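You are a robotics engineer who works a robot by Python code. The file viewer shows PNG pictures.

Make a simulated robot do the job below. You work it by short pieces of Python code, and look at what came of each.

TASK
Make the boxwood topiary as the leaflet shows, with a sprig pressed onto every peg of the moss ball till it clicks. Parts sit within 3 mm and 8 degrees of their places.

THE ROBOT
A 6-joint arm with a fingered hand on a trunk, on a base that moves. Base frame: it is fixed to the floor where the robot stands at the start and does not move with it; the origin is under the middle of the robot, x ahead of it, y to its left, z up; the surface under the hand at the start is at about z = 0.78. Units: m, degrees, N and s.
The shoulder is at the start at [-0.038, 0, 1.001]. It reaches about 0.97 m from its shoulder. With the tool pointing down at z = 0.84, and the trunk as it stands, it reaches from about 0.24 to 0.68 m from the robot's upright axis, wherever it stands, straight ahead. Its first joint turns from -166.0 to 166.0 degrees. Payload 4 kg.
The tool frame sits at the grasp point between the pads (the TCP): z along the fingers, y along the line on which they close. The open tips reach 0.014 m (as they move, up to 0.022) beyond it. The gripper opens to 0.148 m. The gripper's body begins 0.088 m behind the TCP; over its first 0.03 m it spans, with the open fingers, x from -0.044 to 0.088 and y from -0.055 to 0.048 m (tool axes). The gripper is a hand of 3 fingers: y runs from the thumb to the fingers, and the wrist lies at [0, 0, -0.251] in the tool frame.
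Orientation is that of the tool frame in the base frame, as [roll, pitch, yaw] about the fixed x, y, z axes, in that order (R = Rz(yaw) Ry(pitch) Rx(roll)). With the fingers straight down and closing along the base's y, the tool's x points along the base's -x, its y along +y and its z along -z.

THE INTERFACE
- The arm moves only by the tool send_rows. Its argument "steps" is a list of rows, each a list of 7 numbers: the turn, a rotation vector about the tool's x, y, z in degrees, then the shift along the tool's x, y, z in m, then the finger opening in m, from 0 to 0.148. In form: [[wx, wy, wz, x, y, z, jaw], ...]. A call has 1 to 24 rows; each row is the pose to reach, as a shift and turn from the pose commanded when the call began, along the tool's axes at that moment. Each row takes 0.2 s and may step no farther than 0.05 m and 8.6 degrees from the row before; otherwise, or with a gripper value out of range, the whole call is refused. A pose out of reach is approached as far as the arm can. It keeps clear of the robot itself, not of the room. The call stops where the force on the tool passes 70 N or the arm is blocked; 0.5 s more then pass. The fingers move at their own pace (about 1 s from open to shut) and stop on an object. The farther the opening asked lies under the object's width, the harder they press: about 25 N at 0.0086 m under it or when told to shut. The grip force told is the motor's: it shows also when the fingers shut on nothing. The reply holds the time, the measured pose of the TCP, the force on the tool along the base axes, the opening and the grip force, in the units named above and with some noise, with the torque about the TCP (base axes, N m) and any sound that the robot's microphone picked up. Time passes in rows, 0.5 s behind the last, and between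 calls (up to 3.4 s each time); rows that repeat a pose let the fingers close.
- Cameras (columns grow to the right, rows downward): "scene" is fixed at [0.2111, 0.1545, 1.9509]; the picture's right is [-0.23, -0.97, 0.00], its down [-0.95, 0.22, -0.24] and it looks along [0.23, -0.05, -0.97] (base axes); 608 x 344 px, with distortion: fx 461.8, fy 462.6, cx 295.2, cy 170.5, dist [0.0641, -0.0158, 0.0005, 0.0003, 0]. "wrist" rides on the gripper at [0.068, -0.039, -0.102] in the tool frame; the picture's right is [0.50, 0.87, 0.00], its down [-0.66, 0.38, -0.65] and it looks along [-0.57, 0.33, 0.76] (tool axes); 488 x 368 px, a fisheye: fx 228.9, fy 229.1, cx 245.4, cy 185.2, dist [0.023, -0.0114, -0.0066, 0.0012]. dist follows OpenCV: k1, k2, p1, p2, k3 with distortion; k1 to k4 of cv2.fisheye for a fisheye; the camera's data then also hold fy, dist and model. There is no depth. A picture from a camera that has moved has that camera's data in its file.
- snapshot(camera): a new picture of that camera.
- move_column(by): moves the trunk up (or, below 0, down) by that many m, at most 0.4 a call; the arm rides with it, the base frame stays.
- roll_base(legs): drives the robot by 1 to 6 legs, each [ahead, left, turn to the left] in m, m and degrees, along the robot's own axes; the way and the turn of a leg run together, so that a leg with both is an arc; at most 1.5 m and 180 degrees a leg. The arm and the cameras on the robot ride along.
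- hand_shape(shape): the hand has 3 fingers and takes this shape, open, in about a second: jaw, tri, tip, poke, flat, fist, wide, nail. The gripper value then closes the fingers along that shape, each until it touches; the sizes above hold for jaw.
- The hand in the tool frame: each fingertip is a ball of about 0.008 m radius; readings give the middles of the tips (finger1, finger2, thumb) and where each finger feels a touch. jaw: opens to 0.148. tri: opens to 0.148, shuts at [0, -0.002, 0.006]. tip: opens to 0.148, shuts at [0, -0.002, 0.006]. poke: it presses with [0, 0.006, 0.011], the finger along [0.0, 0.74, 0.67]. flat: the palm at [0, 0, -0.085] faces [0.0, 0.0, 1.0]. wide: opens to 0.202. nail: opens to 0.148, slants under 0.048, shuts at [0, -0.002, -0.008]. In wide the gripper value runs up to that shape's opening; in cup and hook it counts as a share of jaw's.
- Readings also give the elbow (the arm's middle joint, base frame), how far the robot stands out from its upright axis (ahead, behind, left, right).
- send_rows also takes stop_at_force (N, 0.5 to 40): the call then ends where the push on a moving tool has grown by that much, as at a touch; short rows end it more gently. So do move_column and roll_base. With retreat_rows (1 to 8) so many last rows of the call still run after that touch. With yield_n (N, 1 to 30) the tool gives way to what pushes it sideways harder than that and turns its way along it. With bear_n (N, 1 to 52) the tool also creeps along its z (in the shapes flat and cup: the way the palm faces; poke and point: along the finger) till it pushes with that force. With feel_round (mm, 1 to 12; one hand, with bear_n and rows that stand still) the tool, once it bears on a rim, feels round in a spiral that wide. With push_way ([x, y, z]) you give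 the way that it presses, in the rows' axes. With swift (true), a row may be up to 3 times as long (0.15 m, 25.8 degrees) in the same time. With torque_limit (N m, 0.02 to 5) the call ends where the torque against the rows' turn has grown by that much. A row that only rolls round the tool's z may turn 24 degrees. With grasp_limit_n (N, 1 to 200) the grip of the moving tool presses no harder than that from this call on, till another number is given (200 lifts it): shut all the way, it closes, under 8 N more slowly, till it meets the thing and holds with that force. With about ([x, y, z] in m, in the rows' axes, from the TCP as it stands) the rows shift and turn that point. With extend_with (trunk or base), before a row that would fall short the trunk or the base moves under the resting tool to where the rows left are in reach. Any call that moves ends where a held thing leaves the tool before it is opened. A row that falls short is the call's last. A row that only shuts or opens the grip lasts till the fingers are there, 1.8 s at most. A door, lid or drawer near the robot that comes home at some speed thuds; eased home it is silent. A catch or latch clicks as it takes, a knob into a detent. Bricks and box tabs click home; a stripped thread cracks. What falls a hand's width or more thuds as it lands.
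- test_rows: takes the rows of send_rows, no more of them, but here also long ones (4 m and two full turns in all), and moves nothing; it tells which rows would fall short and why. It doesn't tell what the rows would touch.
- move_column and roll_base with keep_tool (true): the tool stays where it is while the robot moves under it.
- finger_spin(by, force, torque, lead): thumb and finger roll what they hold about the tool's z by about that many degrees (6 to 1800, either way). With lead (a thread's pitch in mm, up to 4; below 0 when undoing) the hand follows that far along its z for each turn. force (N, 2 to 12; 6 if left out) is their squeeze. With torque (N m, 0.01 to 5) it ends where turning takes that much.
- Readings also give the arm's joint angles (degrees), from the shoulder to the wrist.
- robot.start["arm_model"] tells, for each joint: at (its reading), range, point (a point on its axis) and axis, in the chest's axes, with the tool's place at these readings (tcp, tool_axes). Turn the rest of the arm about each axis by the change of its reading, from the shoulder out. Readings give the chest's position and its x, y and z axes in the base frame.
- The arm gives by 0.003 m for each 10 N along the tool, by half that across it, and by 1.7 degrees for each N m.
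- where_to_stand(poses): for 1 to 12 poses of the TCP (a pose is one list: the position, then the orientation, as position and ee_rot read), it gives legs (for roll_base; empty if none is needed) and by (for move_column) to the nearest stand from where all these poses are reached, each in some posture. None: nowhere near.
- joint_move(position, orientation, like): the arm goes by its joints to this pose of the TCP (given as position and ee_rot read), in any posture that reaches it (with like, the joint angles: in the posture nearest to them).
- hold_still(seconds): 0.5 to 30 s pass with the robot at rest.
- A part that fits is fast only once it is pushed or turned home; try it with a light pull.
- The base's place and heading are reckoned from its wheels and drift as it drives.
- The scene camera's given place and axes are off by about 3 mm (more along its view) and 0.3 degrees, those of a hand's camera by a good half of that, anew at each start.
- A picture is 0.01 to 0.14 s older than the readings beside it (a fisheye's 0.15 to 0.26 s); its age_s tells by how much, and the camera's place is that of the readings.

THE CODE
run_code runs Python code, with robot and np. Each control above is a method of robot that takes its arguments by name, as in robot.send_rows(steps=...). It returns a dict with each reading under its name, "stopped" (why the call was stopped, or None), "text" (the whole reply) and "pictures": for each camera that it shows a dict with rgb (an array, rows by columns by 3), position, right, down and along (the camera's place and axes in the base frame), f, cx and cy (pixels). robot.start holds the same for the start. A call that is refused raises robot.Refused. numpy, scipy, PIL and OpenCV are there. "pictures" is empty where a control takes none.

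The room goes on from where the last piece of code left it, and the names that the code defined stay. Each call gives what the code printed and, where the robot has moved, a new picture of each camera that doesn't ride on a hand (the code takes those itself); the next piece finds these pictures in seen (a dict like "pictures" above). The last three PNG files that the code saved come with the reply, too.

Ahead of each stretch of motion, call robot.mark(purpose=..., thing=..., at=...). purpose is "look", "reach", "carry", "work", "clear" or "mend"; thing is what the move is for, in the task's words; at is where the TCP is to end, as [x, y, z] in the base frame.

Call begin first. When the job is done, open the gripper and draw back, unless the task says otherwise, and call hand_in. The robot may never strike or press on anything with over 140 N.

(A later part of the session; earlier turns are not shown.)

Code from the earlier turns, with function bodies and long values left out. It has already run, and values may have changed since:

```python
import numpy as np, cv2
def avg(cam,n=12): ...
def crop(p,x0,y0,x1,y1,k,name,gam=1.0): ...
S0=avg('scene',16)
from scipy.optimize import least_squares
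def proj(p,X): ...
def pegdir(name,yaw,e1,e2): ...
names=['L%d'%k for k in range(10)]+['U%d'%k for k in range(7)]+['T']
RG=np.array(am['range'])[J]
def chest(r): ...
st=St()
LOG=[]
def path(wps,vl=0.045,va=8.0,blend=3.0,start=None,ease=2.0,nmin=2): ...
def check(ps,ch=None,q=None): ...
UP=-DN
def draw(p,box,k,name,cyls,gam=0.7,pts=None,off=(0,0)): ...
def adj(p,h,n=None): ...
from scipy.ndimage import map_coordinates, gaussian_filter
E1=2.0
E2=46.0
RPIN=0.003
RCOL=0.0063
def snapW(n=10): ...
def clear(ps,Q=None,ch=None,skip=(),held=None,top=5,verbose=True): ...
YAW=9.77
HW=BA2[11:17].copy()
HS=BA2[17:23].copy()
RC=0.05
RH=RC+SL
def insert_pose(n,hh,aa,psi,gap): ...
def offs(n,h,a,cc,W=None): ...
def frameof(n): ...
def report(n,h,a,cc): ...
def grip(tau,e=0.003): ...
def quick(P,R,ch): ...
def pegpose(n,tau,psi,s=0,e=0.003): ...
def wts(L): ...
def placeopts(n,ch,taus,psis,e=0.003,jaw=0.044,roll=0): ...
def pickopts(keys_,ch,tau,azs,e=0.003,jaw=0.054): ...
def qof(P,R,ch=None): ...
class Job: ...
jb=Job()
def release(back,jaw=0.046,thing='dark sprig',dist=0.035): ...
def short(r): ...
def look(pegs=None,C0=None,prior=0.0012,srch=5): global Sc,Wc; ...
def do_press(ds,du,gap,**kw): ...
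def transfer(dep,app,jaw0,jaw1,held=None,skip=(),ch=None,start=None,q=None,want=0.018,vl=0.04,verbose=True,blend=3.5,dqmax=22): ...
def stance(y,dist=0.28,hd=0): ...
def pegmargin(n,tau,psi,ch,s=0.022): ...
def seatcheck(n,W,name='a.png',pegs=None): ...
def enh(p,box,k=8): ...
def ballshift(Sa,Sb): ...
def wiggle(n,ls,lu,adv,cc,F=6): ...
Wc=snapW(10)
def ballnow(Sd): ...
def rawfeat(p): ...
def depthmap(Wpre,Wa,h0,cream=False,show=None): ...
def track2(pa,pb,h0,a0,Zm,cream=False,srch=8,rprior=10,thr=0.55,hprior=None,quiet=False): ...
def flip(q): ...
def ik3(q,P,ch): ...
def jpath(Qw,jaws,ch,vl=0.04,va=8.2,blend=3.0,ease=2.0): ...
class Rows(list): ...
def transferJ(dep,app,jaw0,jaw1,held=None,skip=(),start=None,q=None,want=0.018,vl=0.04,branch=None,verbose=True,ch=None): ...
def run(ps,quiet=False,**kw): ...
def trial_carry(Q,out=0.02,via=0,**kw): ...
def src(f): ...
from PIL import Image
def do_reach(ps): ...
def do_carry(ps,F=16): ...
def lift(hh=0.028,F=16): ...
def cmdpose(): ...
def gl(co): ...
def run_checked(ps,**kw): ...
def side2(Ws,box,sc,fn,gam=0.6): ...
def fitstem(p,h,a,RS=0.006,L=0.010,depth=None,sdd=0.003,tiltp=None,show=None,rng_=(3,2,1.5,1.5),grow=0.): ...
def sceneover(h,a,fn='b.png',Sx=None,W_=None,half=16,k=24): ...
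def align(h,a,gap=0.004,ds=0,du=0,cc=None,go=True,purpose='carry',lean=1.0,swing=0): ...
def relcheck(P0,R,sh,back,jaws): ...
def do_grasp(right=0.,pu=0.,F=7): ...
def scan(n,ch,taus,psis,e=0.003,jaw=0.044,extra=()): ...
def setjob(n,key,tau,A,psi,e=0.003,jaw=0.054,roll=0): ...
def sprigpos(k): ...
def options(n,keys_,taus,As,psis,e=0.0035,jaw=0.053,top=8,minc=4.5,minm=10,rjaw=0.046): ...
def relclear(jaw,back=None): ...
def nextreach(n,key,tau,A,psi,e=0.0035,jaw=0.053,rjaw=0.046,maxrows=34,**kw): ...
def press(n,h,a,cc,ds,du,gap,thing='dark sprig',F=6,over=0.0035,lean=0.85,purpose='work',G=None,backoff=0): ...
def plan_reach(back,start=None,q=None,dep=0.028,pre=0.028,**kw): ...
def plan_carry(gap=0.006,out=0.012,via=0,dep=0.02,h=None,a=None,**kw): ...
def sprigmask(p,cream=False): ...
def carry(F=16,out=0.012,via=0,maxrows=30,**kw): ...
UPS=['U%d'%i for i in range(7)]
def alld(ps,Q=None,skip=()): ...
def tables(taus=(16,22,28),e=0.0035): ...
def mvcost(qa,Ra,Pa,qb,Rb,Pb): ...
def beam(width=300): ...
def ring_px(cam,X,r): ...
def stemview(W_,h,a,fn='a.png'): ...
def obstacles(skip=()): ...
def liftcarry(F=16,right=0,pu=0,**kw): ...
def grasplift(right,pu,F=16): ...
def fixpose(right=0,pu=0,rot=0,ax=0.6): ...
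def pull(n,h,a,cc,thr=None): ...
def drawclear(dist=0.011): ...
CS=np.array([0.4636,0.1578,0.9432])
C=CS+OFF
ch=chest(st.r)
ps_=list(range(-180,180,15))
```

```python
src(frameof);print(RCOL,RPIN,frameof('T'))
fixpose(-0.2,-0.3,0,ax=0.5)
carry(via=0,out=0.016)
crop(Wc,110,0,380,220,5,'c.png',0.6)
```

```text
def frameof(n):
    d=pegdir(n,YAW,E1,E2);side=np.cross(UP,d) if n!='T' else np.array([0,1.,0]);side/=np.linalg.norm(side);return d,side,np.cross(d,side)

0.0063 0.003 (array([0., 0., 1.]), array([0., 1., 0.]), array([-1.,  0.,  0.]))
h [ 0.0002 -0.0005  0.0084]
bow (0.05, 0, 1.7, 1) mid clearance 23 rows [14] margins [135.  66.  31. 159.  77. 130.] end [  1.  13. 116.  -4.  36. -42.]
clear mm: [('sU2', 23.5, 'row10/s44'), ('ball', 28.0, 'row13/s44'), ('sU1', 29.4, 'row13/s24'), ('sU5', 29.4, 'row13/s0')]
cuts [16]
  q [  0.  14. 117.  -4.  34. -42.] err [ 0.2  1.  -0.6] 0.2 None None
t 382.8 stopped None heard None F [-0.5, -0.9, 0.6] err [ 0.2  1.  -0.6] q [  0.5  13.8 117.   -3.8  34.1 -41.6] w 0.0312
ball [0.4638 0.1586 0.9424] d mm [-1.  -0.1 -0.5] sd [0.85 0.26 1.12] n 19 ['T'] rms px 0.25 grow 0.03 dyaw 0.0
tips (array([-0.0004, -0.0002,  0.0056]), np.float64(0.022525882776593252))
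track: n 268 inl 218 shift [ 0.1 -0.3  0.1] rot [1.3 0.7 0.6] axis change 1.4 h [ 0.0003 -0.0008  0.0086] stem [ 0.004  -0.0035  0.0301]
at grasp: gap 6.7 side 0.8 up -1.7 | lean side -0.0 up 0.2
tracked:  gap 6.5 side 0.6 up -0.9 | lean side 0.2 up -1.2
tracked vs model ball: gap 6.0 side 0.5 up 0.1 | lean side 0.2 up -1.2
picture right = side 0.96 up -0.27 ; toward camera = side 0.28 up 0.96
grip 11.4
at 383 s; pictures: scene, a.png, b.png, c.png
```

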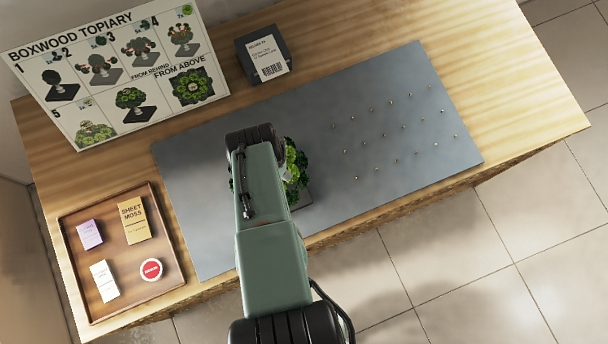

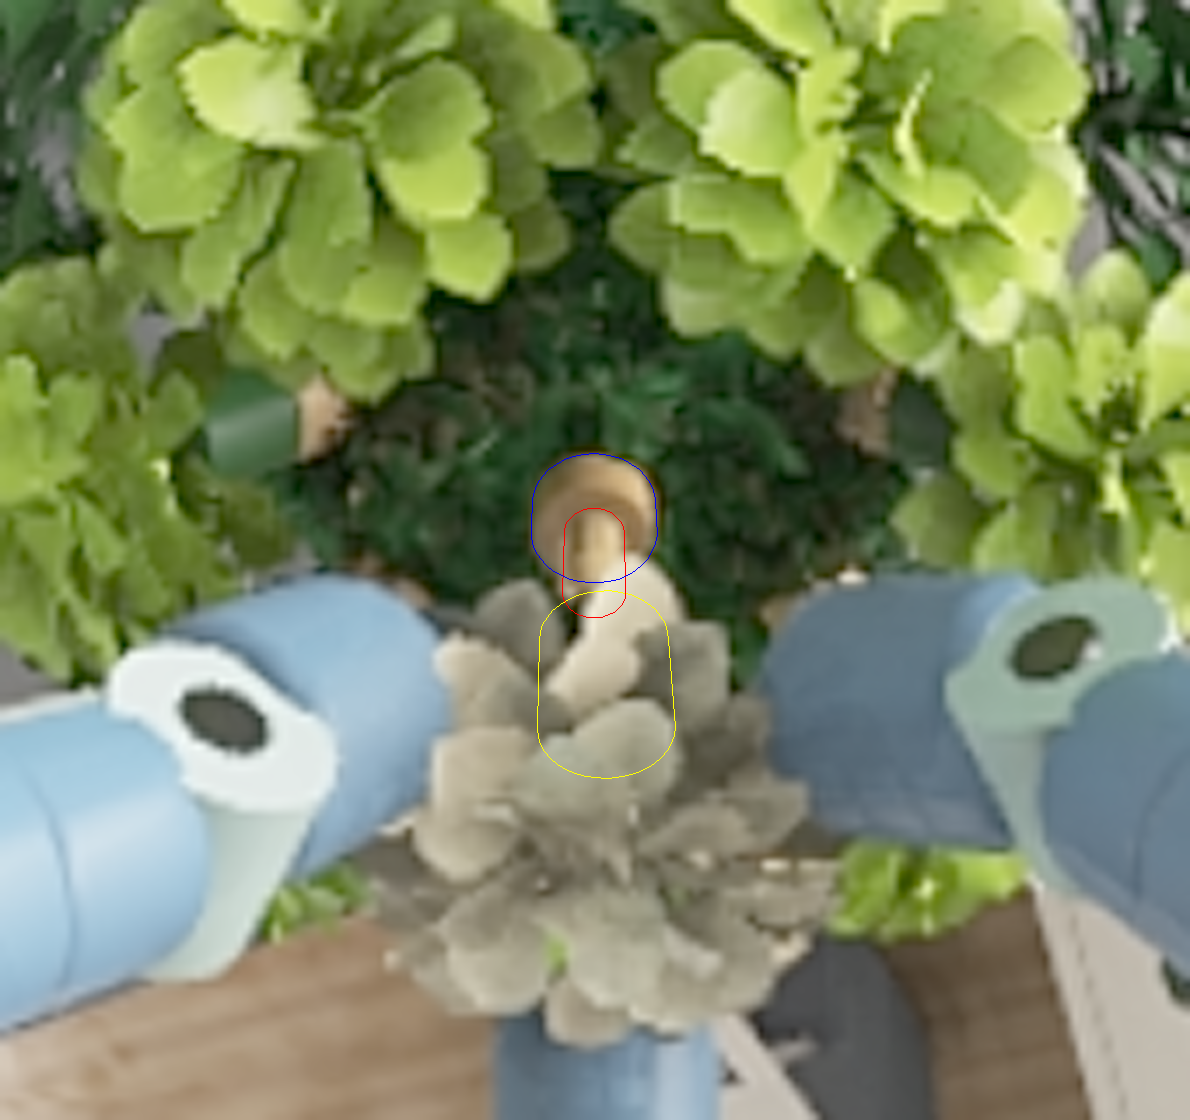

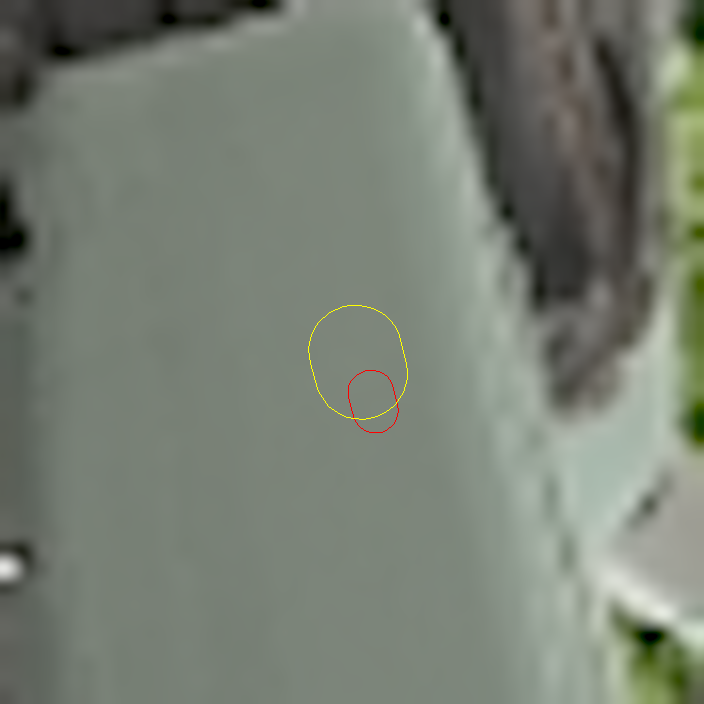

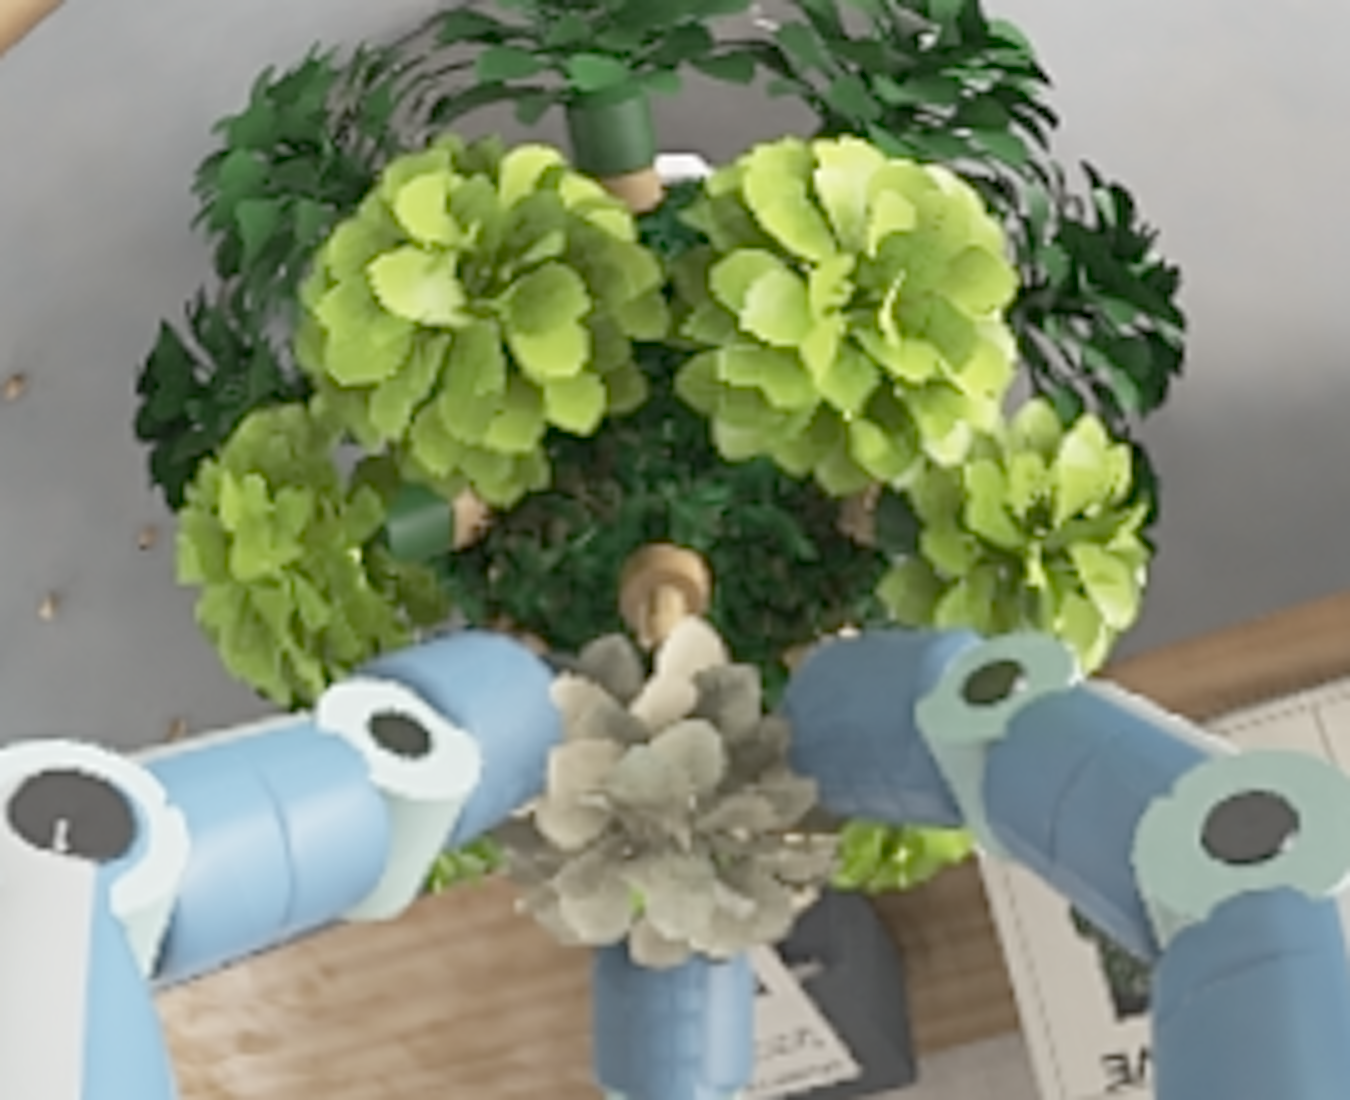

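```python
def junction(cam,Cc,n,R_=2.5,rs=0.006):
    """edge points of the stem's end against the collar, near side"""
    im=np.asarray(cam['rgb'],np.float32);lin=im[...,0]-0.72*im[...,1];tan=(im[...,0]-im[...,1])/(im.sum(2)+30)
    d=pegdir(n,YAW,E1,E2);X0=Cc+d*RC;v=cam['position']-X0;w=v-d*(v@d);w/=np.linalg.norm(w);u=np.cross(d,w);O=[]
    for t in np.linspace(-0.8,0.8,9):
        X=X0+rs*(u*t+w*np.sqrt(1-t*t));q=proj(cam,X)[0];ni=proj(cam,X+d*0.001)[0]-q;ni/=np.linalg.norm(ni)
        s=np.arange(-R_-1.5,R_+1.51,0.25);uv=q+np.outer(s,ni);tp=map_coordinates(tan,uv.T[::-1],order=1);lp=map_coordinates(lin,uv.T[::-1],order=1);gp=map_coordinates(im[...,1],uv.T[::-1],order=1)
        j=np.argmax(tp[:-12]-tp[12:]-0.003*np.abs(s[6:-6]))+6
        if tp[j-6]<0.02 or tp[j+6]>-0.02 or lp[j+6]>3: continue
        seg=lp[j-6:j+7]-(lp[j-6]+lp[j+6])/2;z=np.where((seg[:-1]>0)&(seg[1:]<=0))[0]
        if len(z)==1: z=z[0];O.append((X-Cc,ni,q+ni*(s[j-6+z]+0.25*seg[z]/(seg[z]-seg[z+1])),n))
    return O
cam=adj(Wc,HW);O=sum([junction(cam,jb.Cw,n) for n in ('U1','U5','L1')],[]);print([(n,sum(o[3]==n for o in O)) for n in ('U1','U5','L1')])
Xr=np.array([o[0] for o in O]);N=np.array([o[1] for o in O]);U=np.array([o[2] for o in O]);qT=proj(cam,jb.Cw+UP*RC)[0]
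print('residual px',((U-proj(cam,jb.Cw+Xr))*N).sum(1).round(1))
f=least_squares(lambda x:np.r_[(((proj(cam,x[:3]+Xr)-U)*N).sum(1)+x[3])/0.5,(proj(cam,x[:3]+UP*RC)[0]-qT)/0.15,(x[:3]-C)/0.002,(x[3]-0.1)/0.15],np.r_[jb.Cw,0],x_scale=[1e-3]*3+[1],loss='soft_l1')
print(f.x,np.sqrt(np.diag(np.linalg.inv(f.jac.T@f.jac)))*1e3);offs('T',jb.h2,jb.a2,f.x[:3]);offs('T',jb.h1,jb.a1,f.x[:3]);Cj=f.x[:3]
draw(cam,(170,25,310,140),9,'a.png',[(Cj,pegdir(n,YAW,E1,E2),RC-0.005,RC,RCOL,(0,0,255)) for n in ('U1','U5','L1','T')]+[(Cj,pegdir(n,YAW,E1,E2),RC,RC+0.012,0.006) for n in ('U1','U5','L1')],gam=0.6)
```

```text
[('U1', 4), ('U5', 6), ('L1', 7)]
residual px [ 0.2  0.5  0.5  0.4  0.8  0.8  0.6  0.8  0.8  0.3  0.3  0.  -0.  -0.1 -0.1 -0.   0. ]
[0.4638 0.1586 0.9425 0.2292] [  0.3616   0.1436   0.6617 198.6756]
gap 6.3 side 0.6 up -0.9 | lean side 0.2 up -1.2
gap 6.5 side 0.8 up -1.6 | lean side -0.0 up 0.2
at 383 s; pictures: a.png
```

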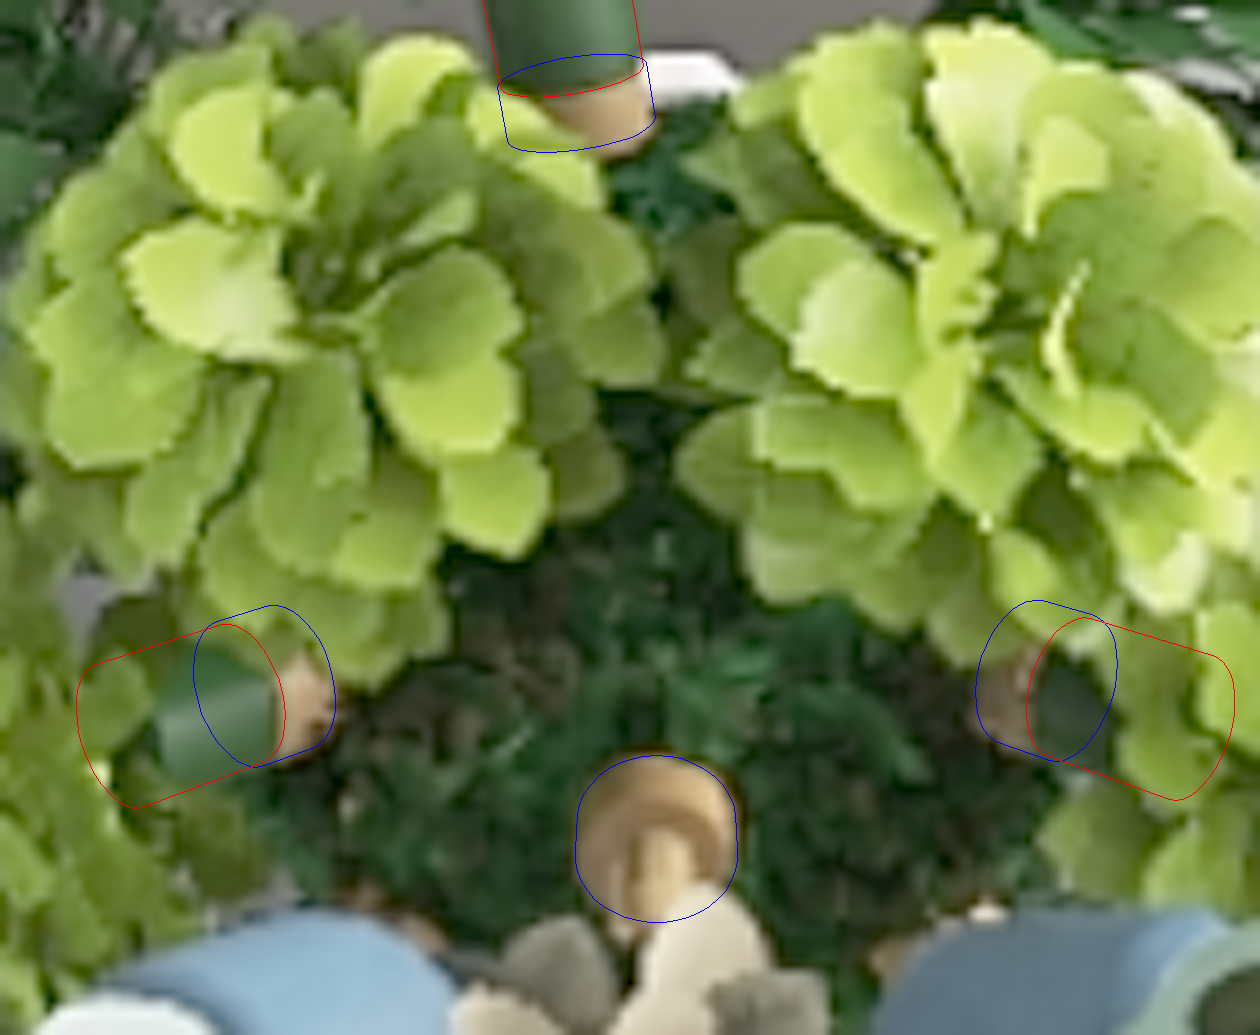

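```python
jb.Cw=Cj;do_press(-0.6,1.0,6.3,F=7,lean=0.5,over=0.0055)
```

```text
press: turned 0.6 tips [[0.0188, 0.0116, 0.006], [-0.0206, 0.0106, 0.0053], [0.0003, -0.0227, 0.0047]] grip 15.8 ['stopped in row 12'] 12
  seat gap 1.0 side -0.4 up -0.3 | F out 0.8 side 1.4 up 0.2 | heard snap | stopped True
pull: moved 0.5 mm ['stopped in row 2']
  seat gap 1.5 side -0.3 up -0.4 | F out 0.1 side 1.2 up 0.0 | heard None | stopped True
HOME ['L3', 'L4', 'L2', 'L1', 'L0', 'L6', 'L5', 'L7', 'L8', 'L9', 'U6', 'U2', 'U0', 'U1', 'U3', 'U4', 'U5', 'T']
plinth corners px [None, None, None, (-0.25, -0.59, 0.966)]
at 387 s; pictures: scene, a.png, b.png
```

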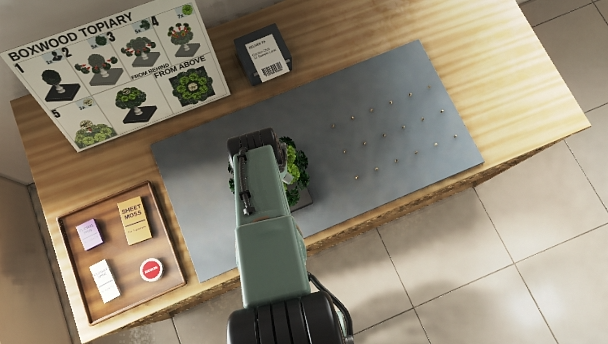

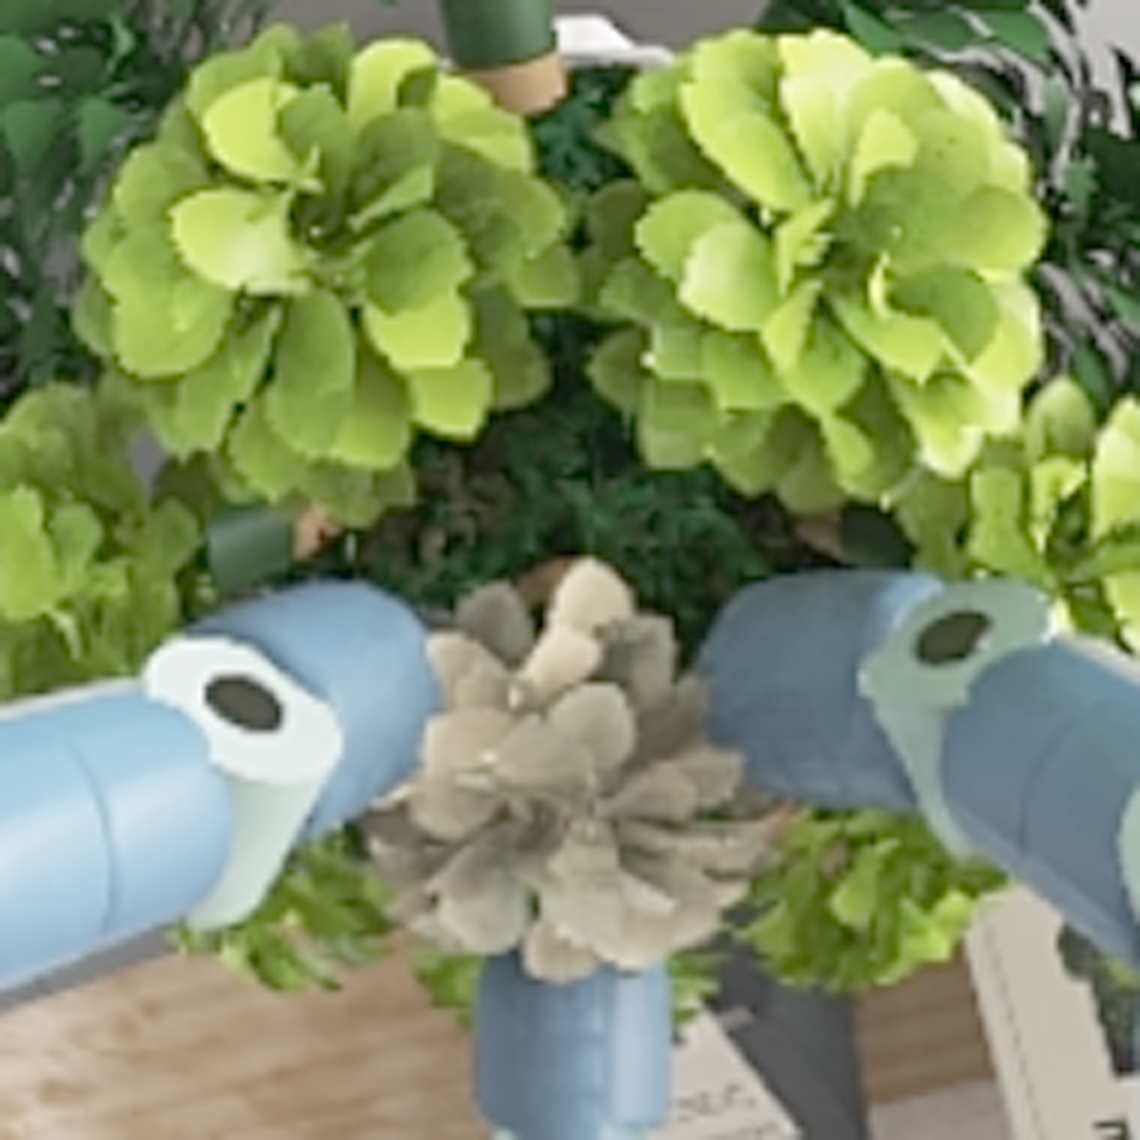

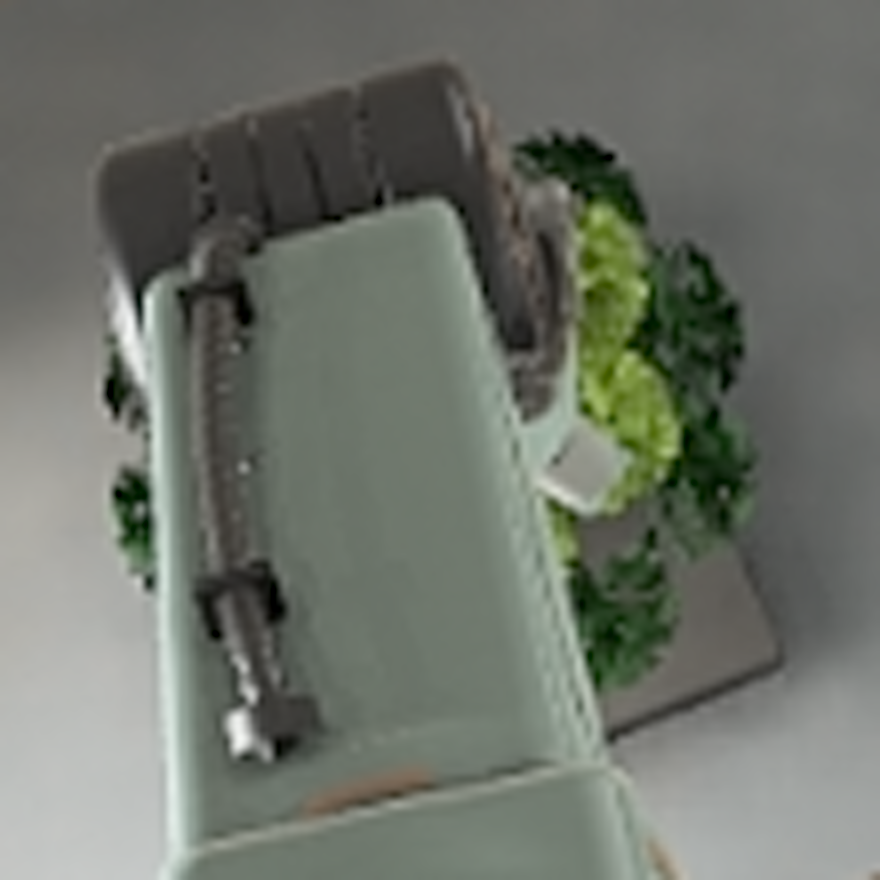

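```python
back=-st.R[:,2];relclear(0.042)
P0=st.P.copy();R=st.R.copy();Pend=np.array([0.43,0.34,1.10])
ps=path([(P0+back*0.06,R,0.046),(P0+np.array([-0.015,0.06,0.08]),R,0.07),(Pend,R,0.10)],start=(P0+back*0.035,R,0.042),vl=0.035)
Q=check(ps);L=clear(ps,Q);assert L[0][1][0]>0.015 and np.minimum(Q-RG[:,0],RG[:,1]-Q).min()>8
release(back,jaw=0.042,thing='cream sprig');assert not st.r['stopped'] and not st.r.get('heard')
robot.mark(purpose='clear',thing='boxwood topiary',at=list(Pend));r=run_checked(ps);short(r)
We=snapW(20);Se=avg('scene',20)
c=proj(adj(We,HW),C+UP*0.01)[0];print(c);crop(We,max(0,int(c[0])-95),max(0,int(c[1])-85),int(c[0])+95,int(c[1])+85,6,'a.png',0.65);crop(Se,210,115,330,235,8,'b.png',0.7)
```

```text
release [[('sT', 2.0), ('sU5', 4.7)], [('sT', 2.7), ('sU5', 7.5)], [('sT', 6.9), ('sU1', 16.0)], [('sT', 20.7), ('sU0', 33.0)]]
rows 8 ik err 0.0 margins [139.  90.  30. 152.  69. 130.] max dq [4.8 2.2 1.  1.7 3.1 5.9] end [-25.   9. 112. -12.  46. -11.]
clear mm: [('sT', 28.7, 'row0/s24'), ('sU0', 39.6, 'row0/s24'), ('sU6', 40.5, 'row0/s0'), ('sU5', 42.0, 'row0/s0'), ('sU1', 42.1, 'row0/s24')]
released None None [-0.3, 0.3, 0.4] None
  q [-26.   9. 112. -13.  46. -11.] err [ 0.2  0.7 -0.4] 0.4 None None
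t 390.4 stopped None heard None F [-0.2, -0.2, 0.1] err [ 0.2  0.7 -0.4] q [-25.5   9.2 112.5 -12.6  45.8 -10.6] w 0.0987
[123.7266 132.5476]
at 390 s; pictures: scene, a.png, b.png
```

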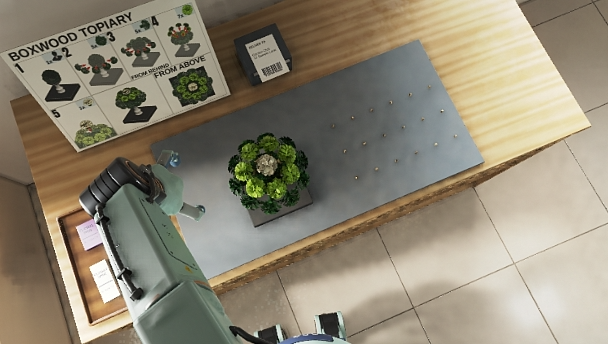

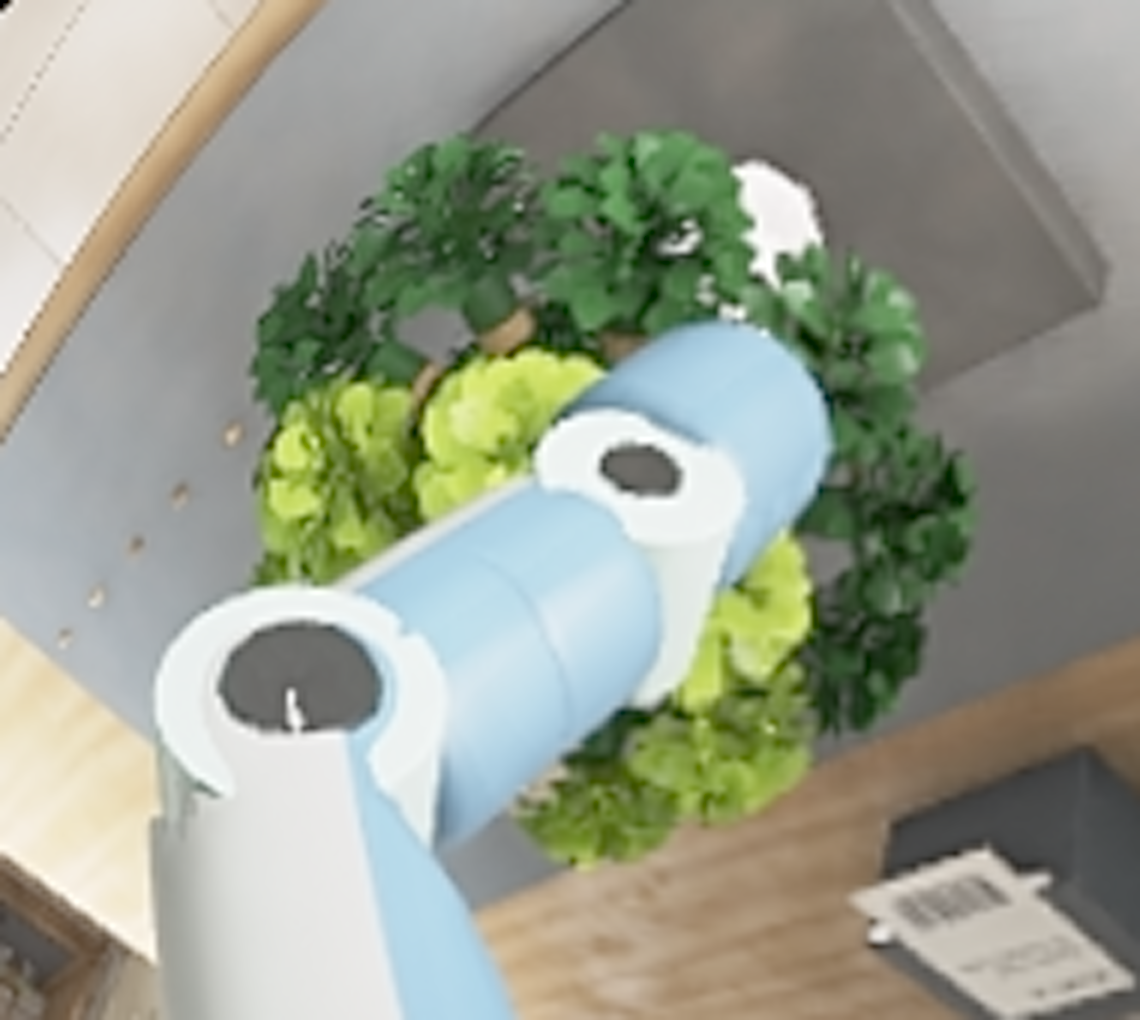

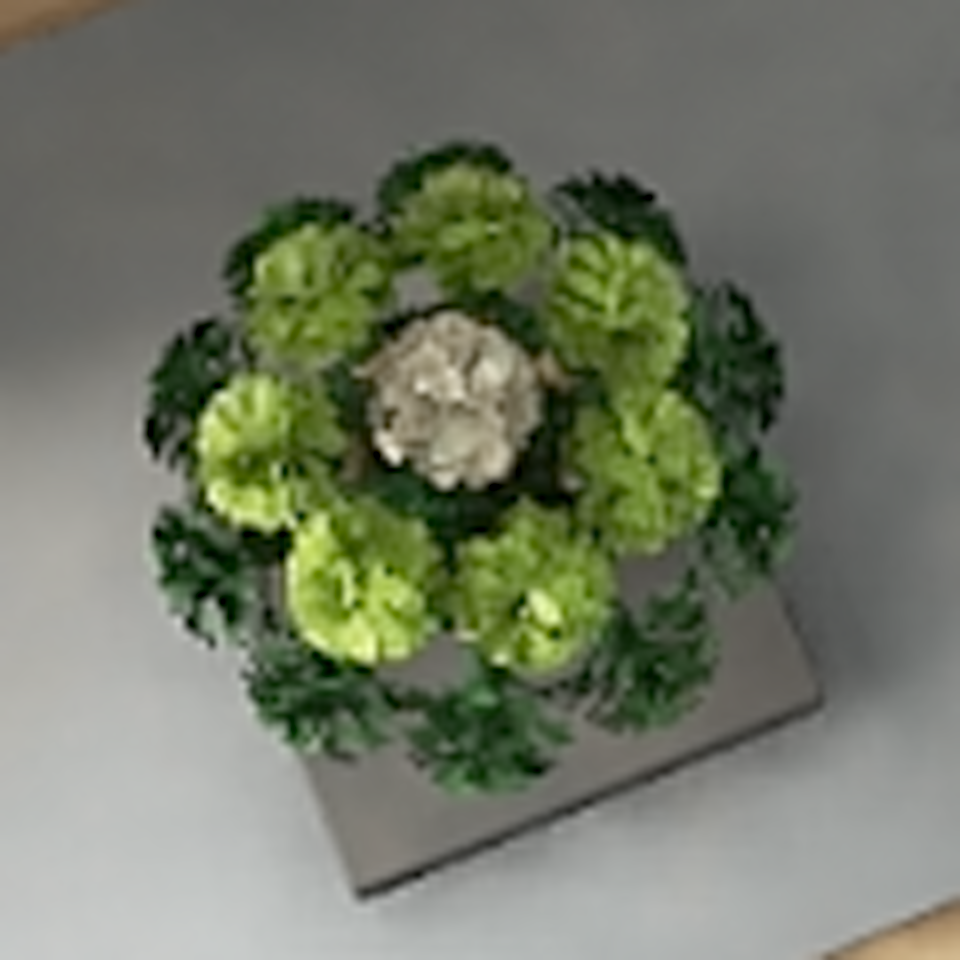

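```python
print([(l['t'],l['heard']) for l in LOG if l.get('heard')])
print('max force',max(np.linalg.norm(l['ft_force']) for l in LOG))
cam=adj(Se,HS);box=(215,120,325,230);k=9;o=draw(cam,box,k,None,[])
for n in names:
    X=CS+pegdir(n,YAW,E1,E2)*RH;r_=0.023 if n[0]=='L' else 0.021
    cv2.polylines(o,[np.round((ring_px(cam,X,r_)-box[:2]+.5)*k-.5).astype(np.int32)],True,(255,0,0) if n[0]=='L' else (0,0,255),1)
Image.fromarray(o).save('a.png')
im=np.asarray(Se['rgb'],np.float32);s=im.sum(2)+15;yy,xx=np.mgrid[:im.shape[0],:im.shape[1]]
light=(im[...,1]>60)&(im[...,0]>0.62*im[...,1])&(im[...,2]<0.5*im[...,1]);cen={n:proj(cam,CS+pegdir(n,YAW,E1,E2)*(RH+0.002))[0] for n in UPS}
D=np.array([np.hypot(xx-c[0],yy-c[1]) for c in cen.values()])
for i,n in enumerate(UPS):
    m=light&(D.argmin(0)==i)&(D[i]<13);print(n,'off mm',((np.array([xx[m].mean(),yy[m].mean()])-cen[n])*2.13).round(1),m.sum())
a=np.asarray(S0['rgb'],np.uint8);b=np.asarray(Se['rgb'],np.uint8);Image.fromarray(np.vstack([a,b])).resize((1216,1376),Image.LANCZOS).save('b.png')
```

```text
[(15.1, 'snap'), (32.6, 'snap'), (54.0, 'snap'), (55.5, 'pop'), (59.2, 'snap'), (83.4, 'snap'), (117.9, 'snap'), (121.8, 'pop'), (125.8, 'snap'), (150.9, 'snap'), (170.4, 'snap'), (196.3, 'snap'), (216.9, 'snap'), (236.9, 'snap'), (257.9, 'snap'), (278.8, 'snap'), (280.9, 'pop'), (284.6, 'snap'), (301.9, 'snap'), (316.6, 'snap'), (333.9, 'snap'), (350.2, 'snap'), (368.2, 'snap'), (385.7, 'snap')]
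max force 7.443789357578571
U0 off mm [-0.  -1.3] 271
U1 off mm [ 0.9 -0.7] 248
U2 off mm [1.1 0.1] 193
U3 off mm [ 2.5 -1. ] 149
U4 off mm [-0.5  0.4] 194
U5 off mm [ 1.  -0.3] 225
U6 off mm [-0.3 -1. ] 279
at 390 s; pictures: a.png, b.png
```

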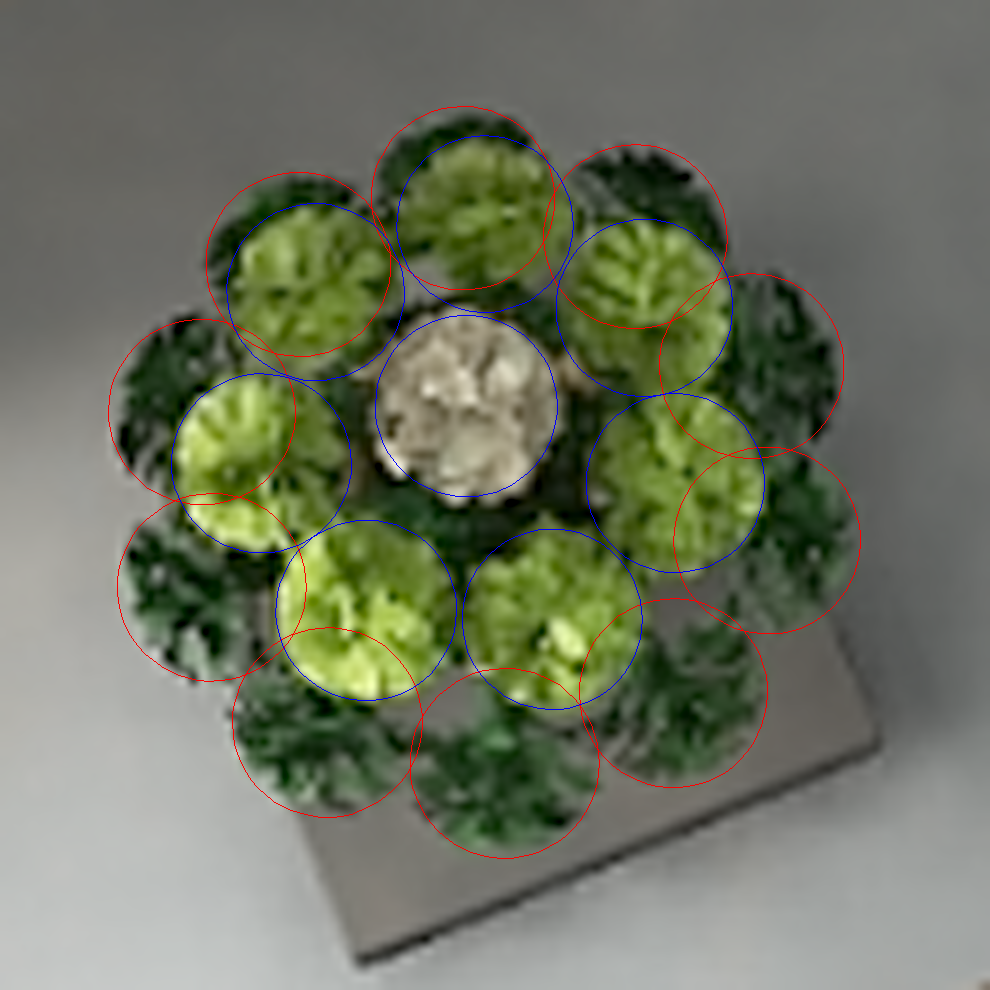

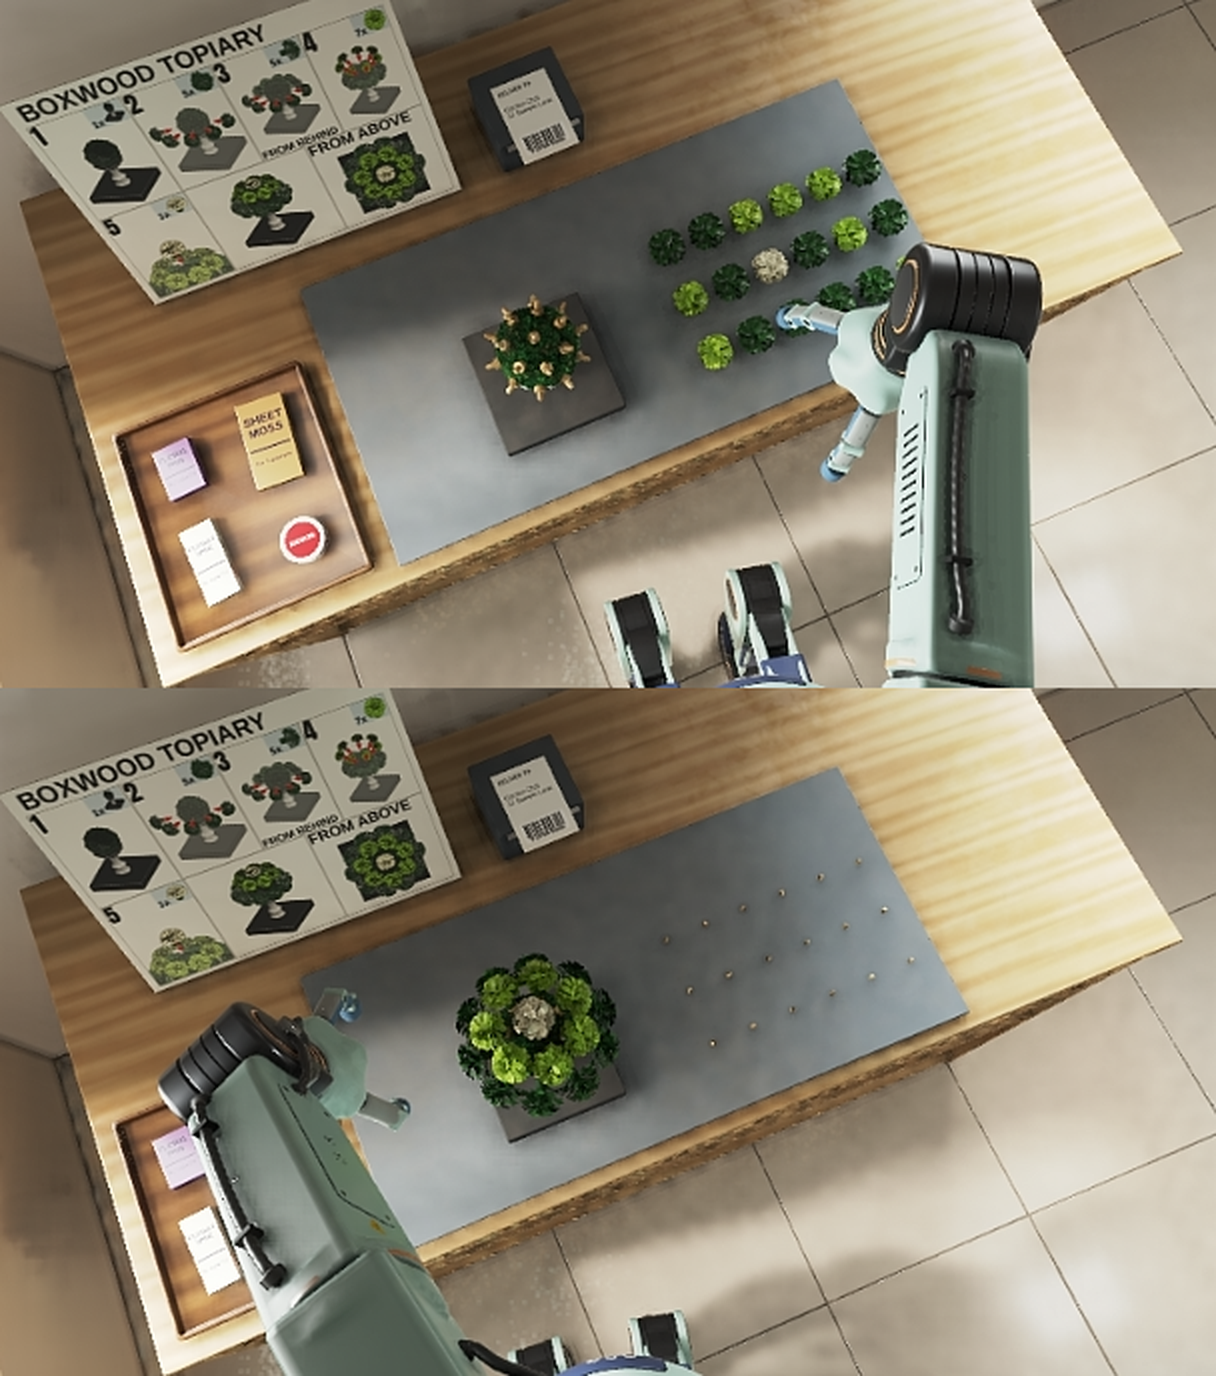

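```python
r = robot.snapshot(camera="scene")
from PIL import Image
im = Image.fromarray(r["pictures"]["scene"]["rgb"])
im = im.resize((im.width*2, im.height*2), Image.LANCZOS)
im.save("final_scene.png")
print(r["text"][:800])
```

```text
taken
at 390 s; pictures: final_scene.png
```

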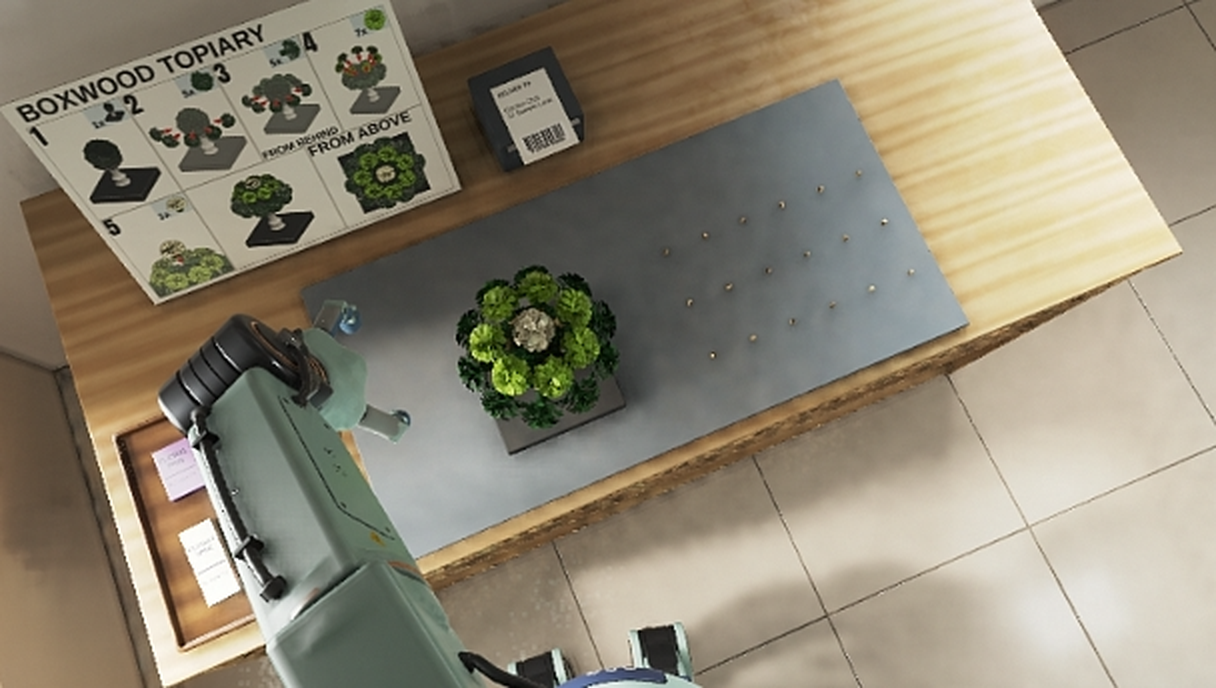

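Request:
hand_in()

```text
Handed in.
```

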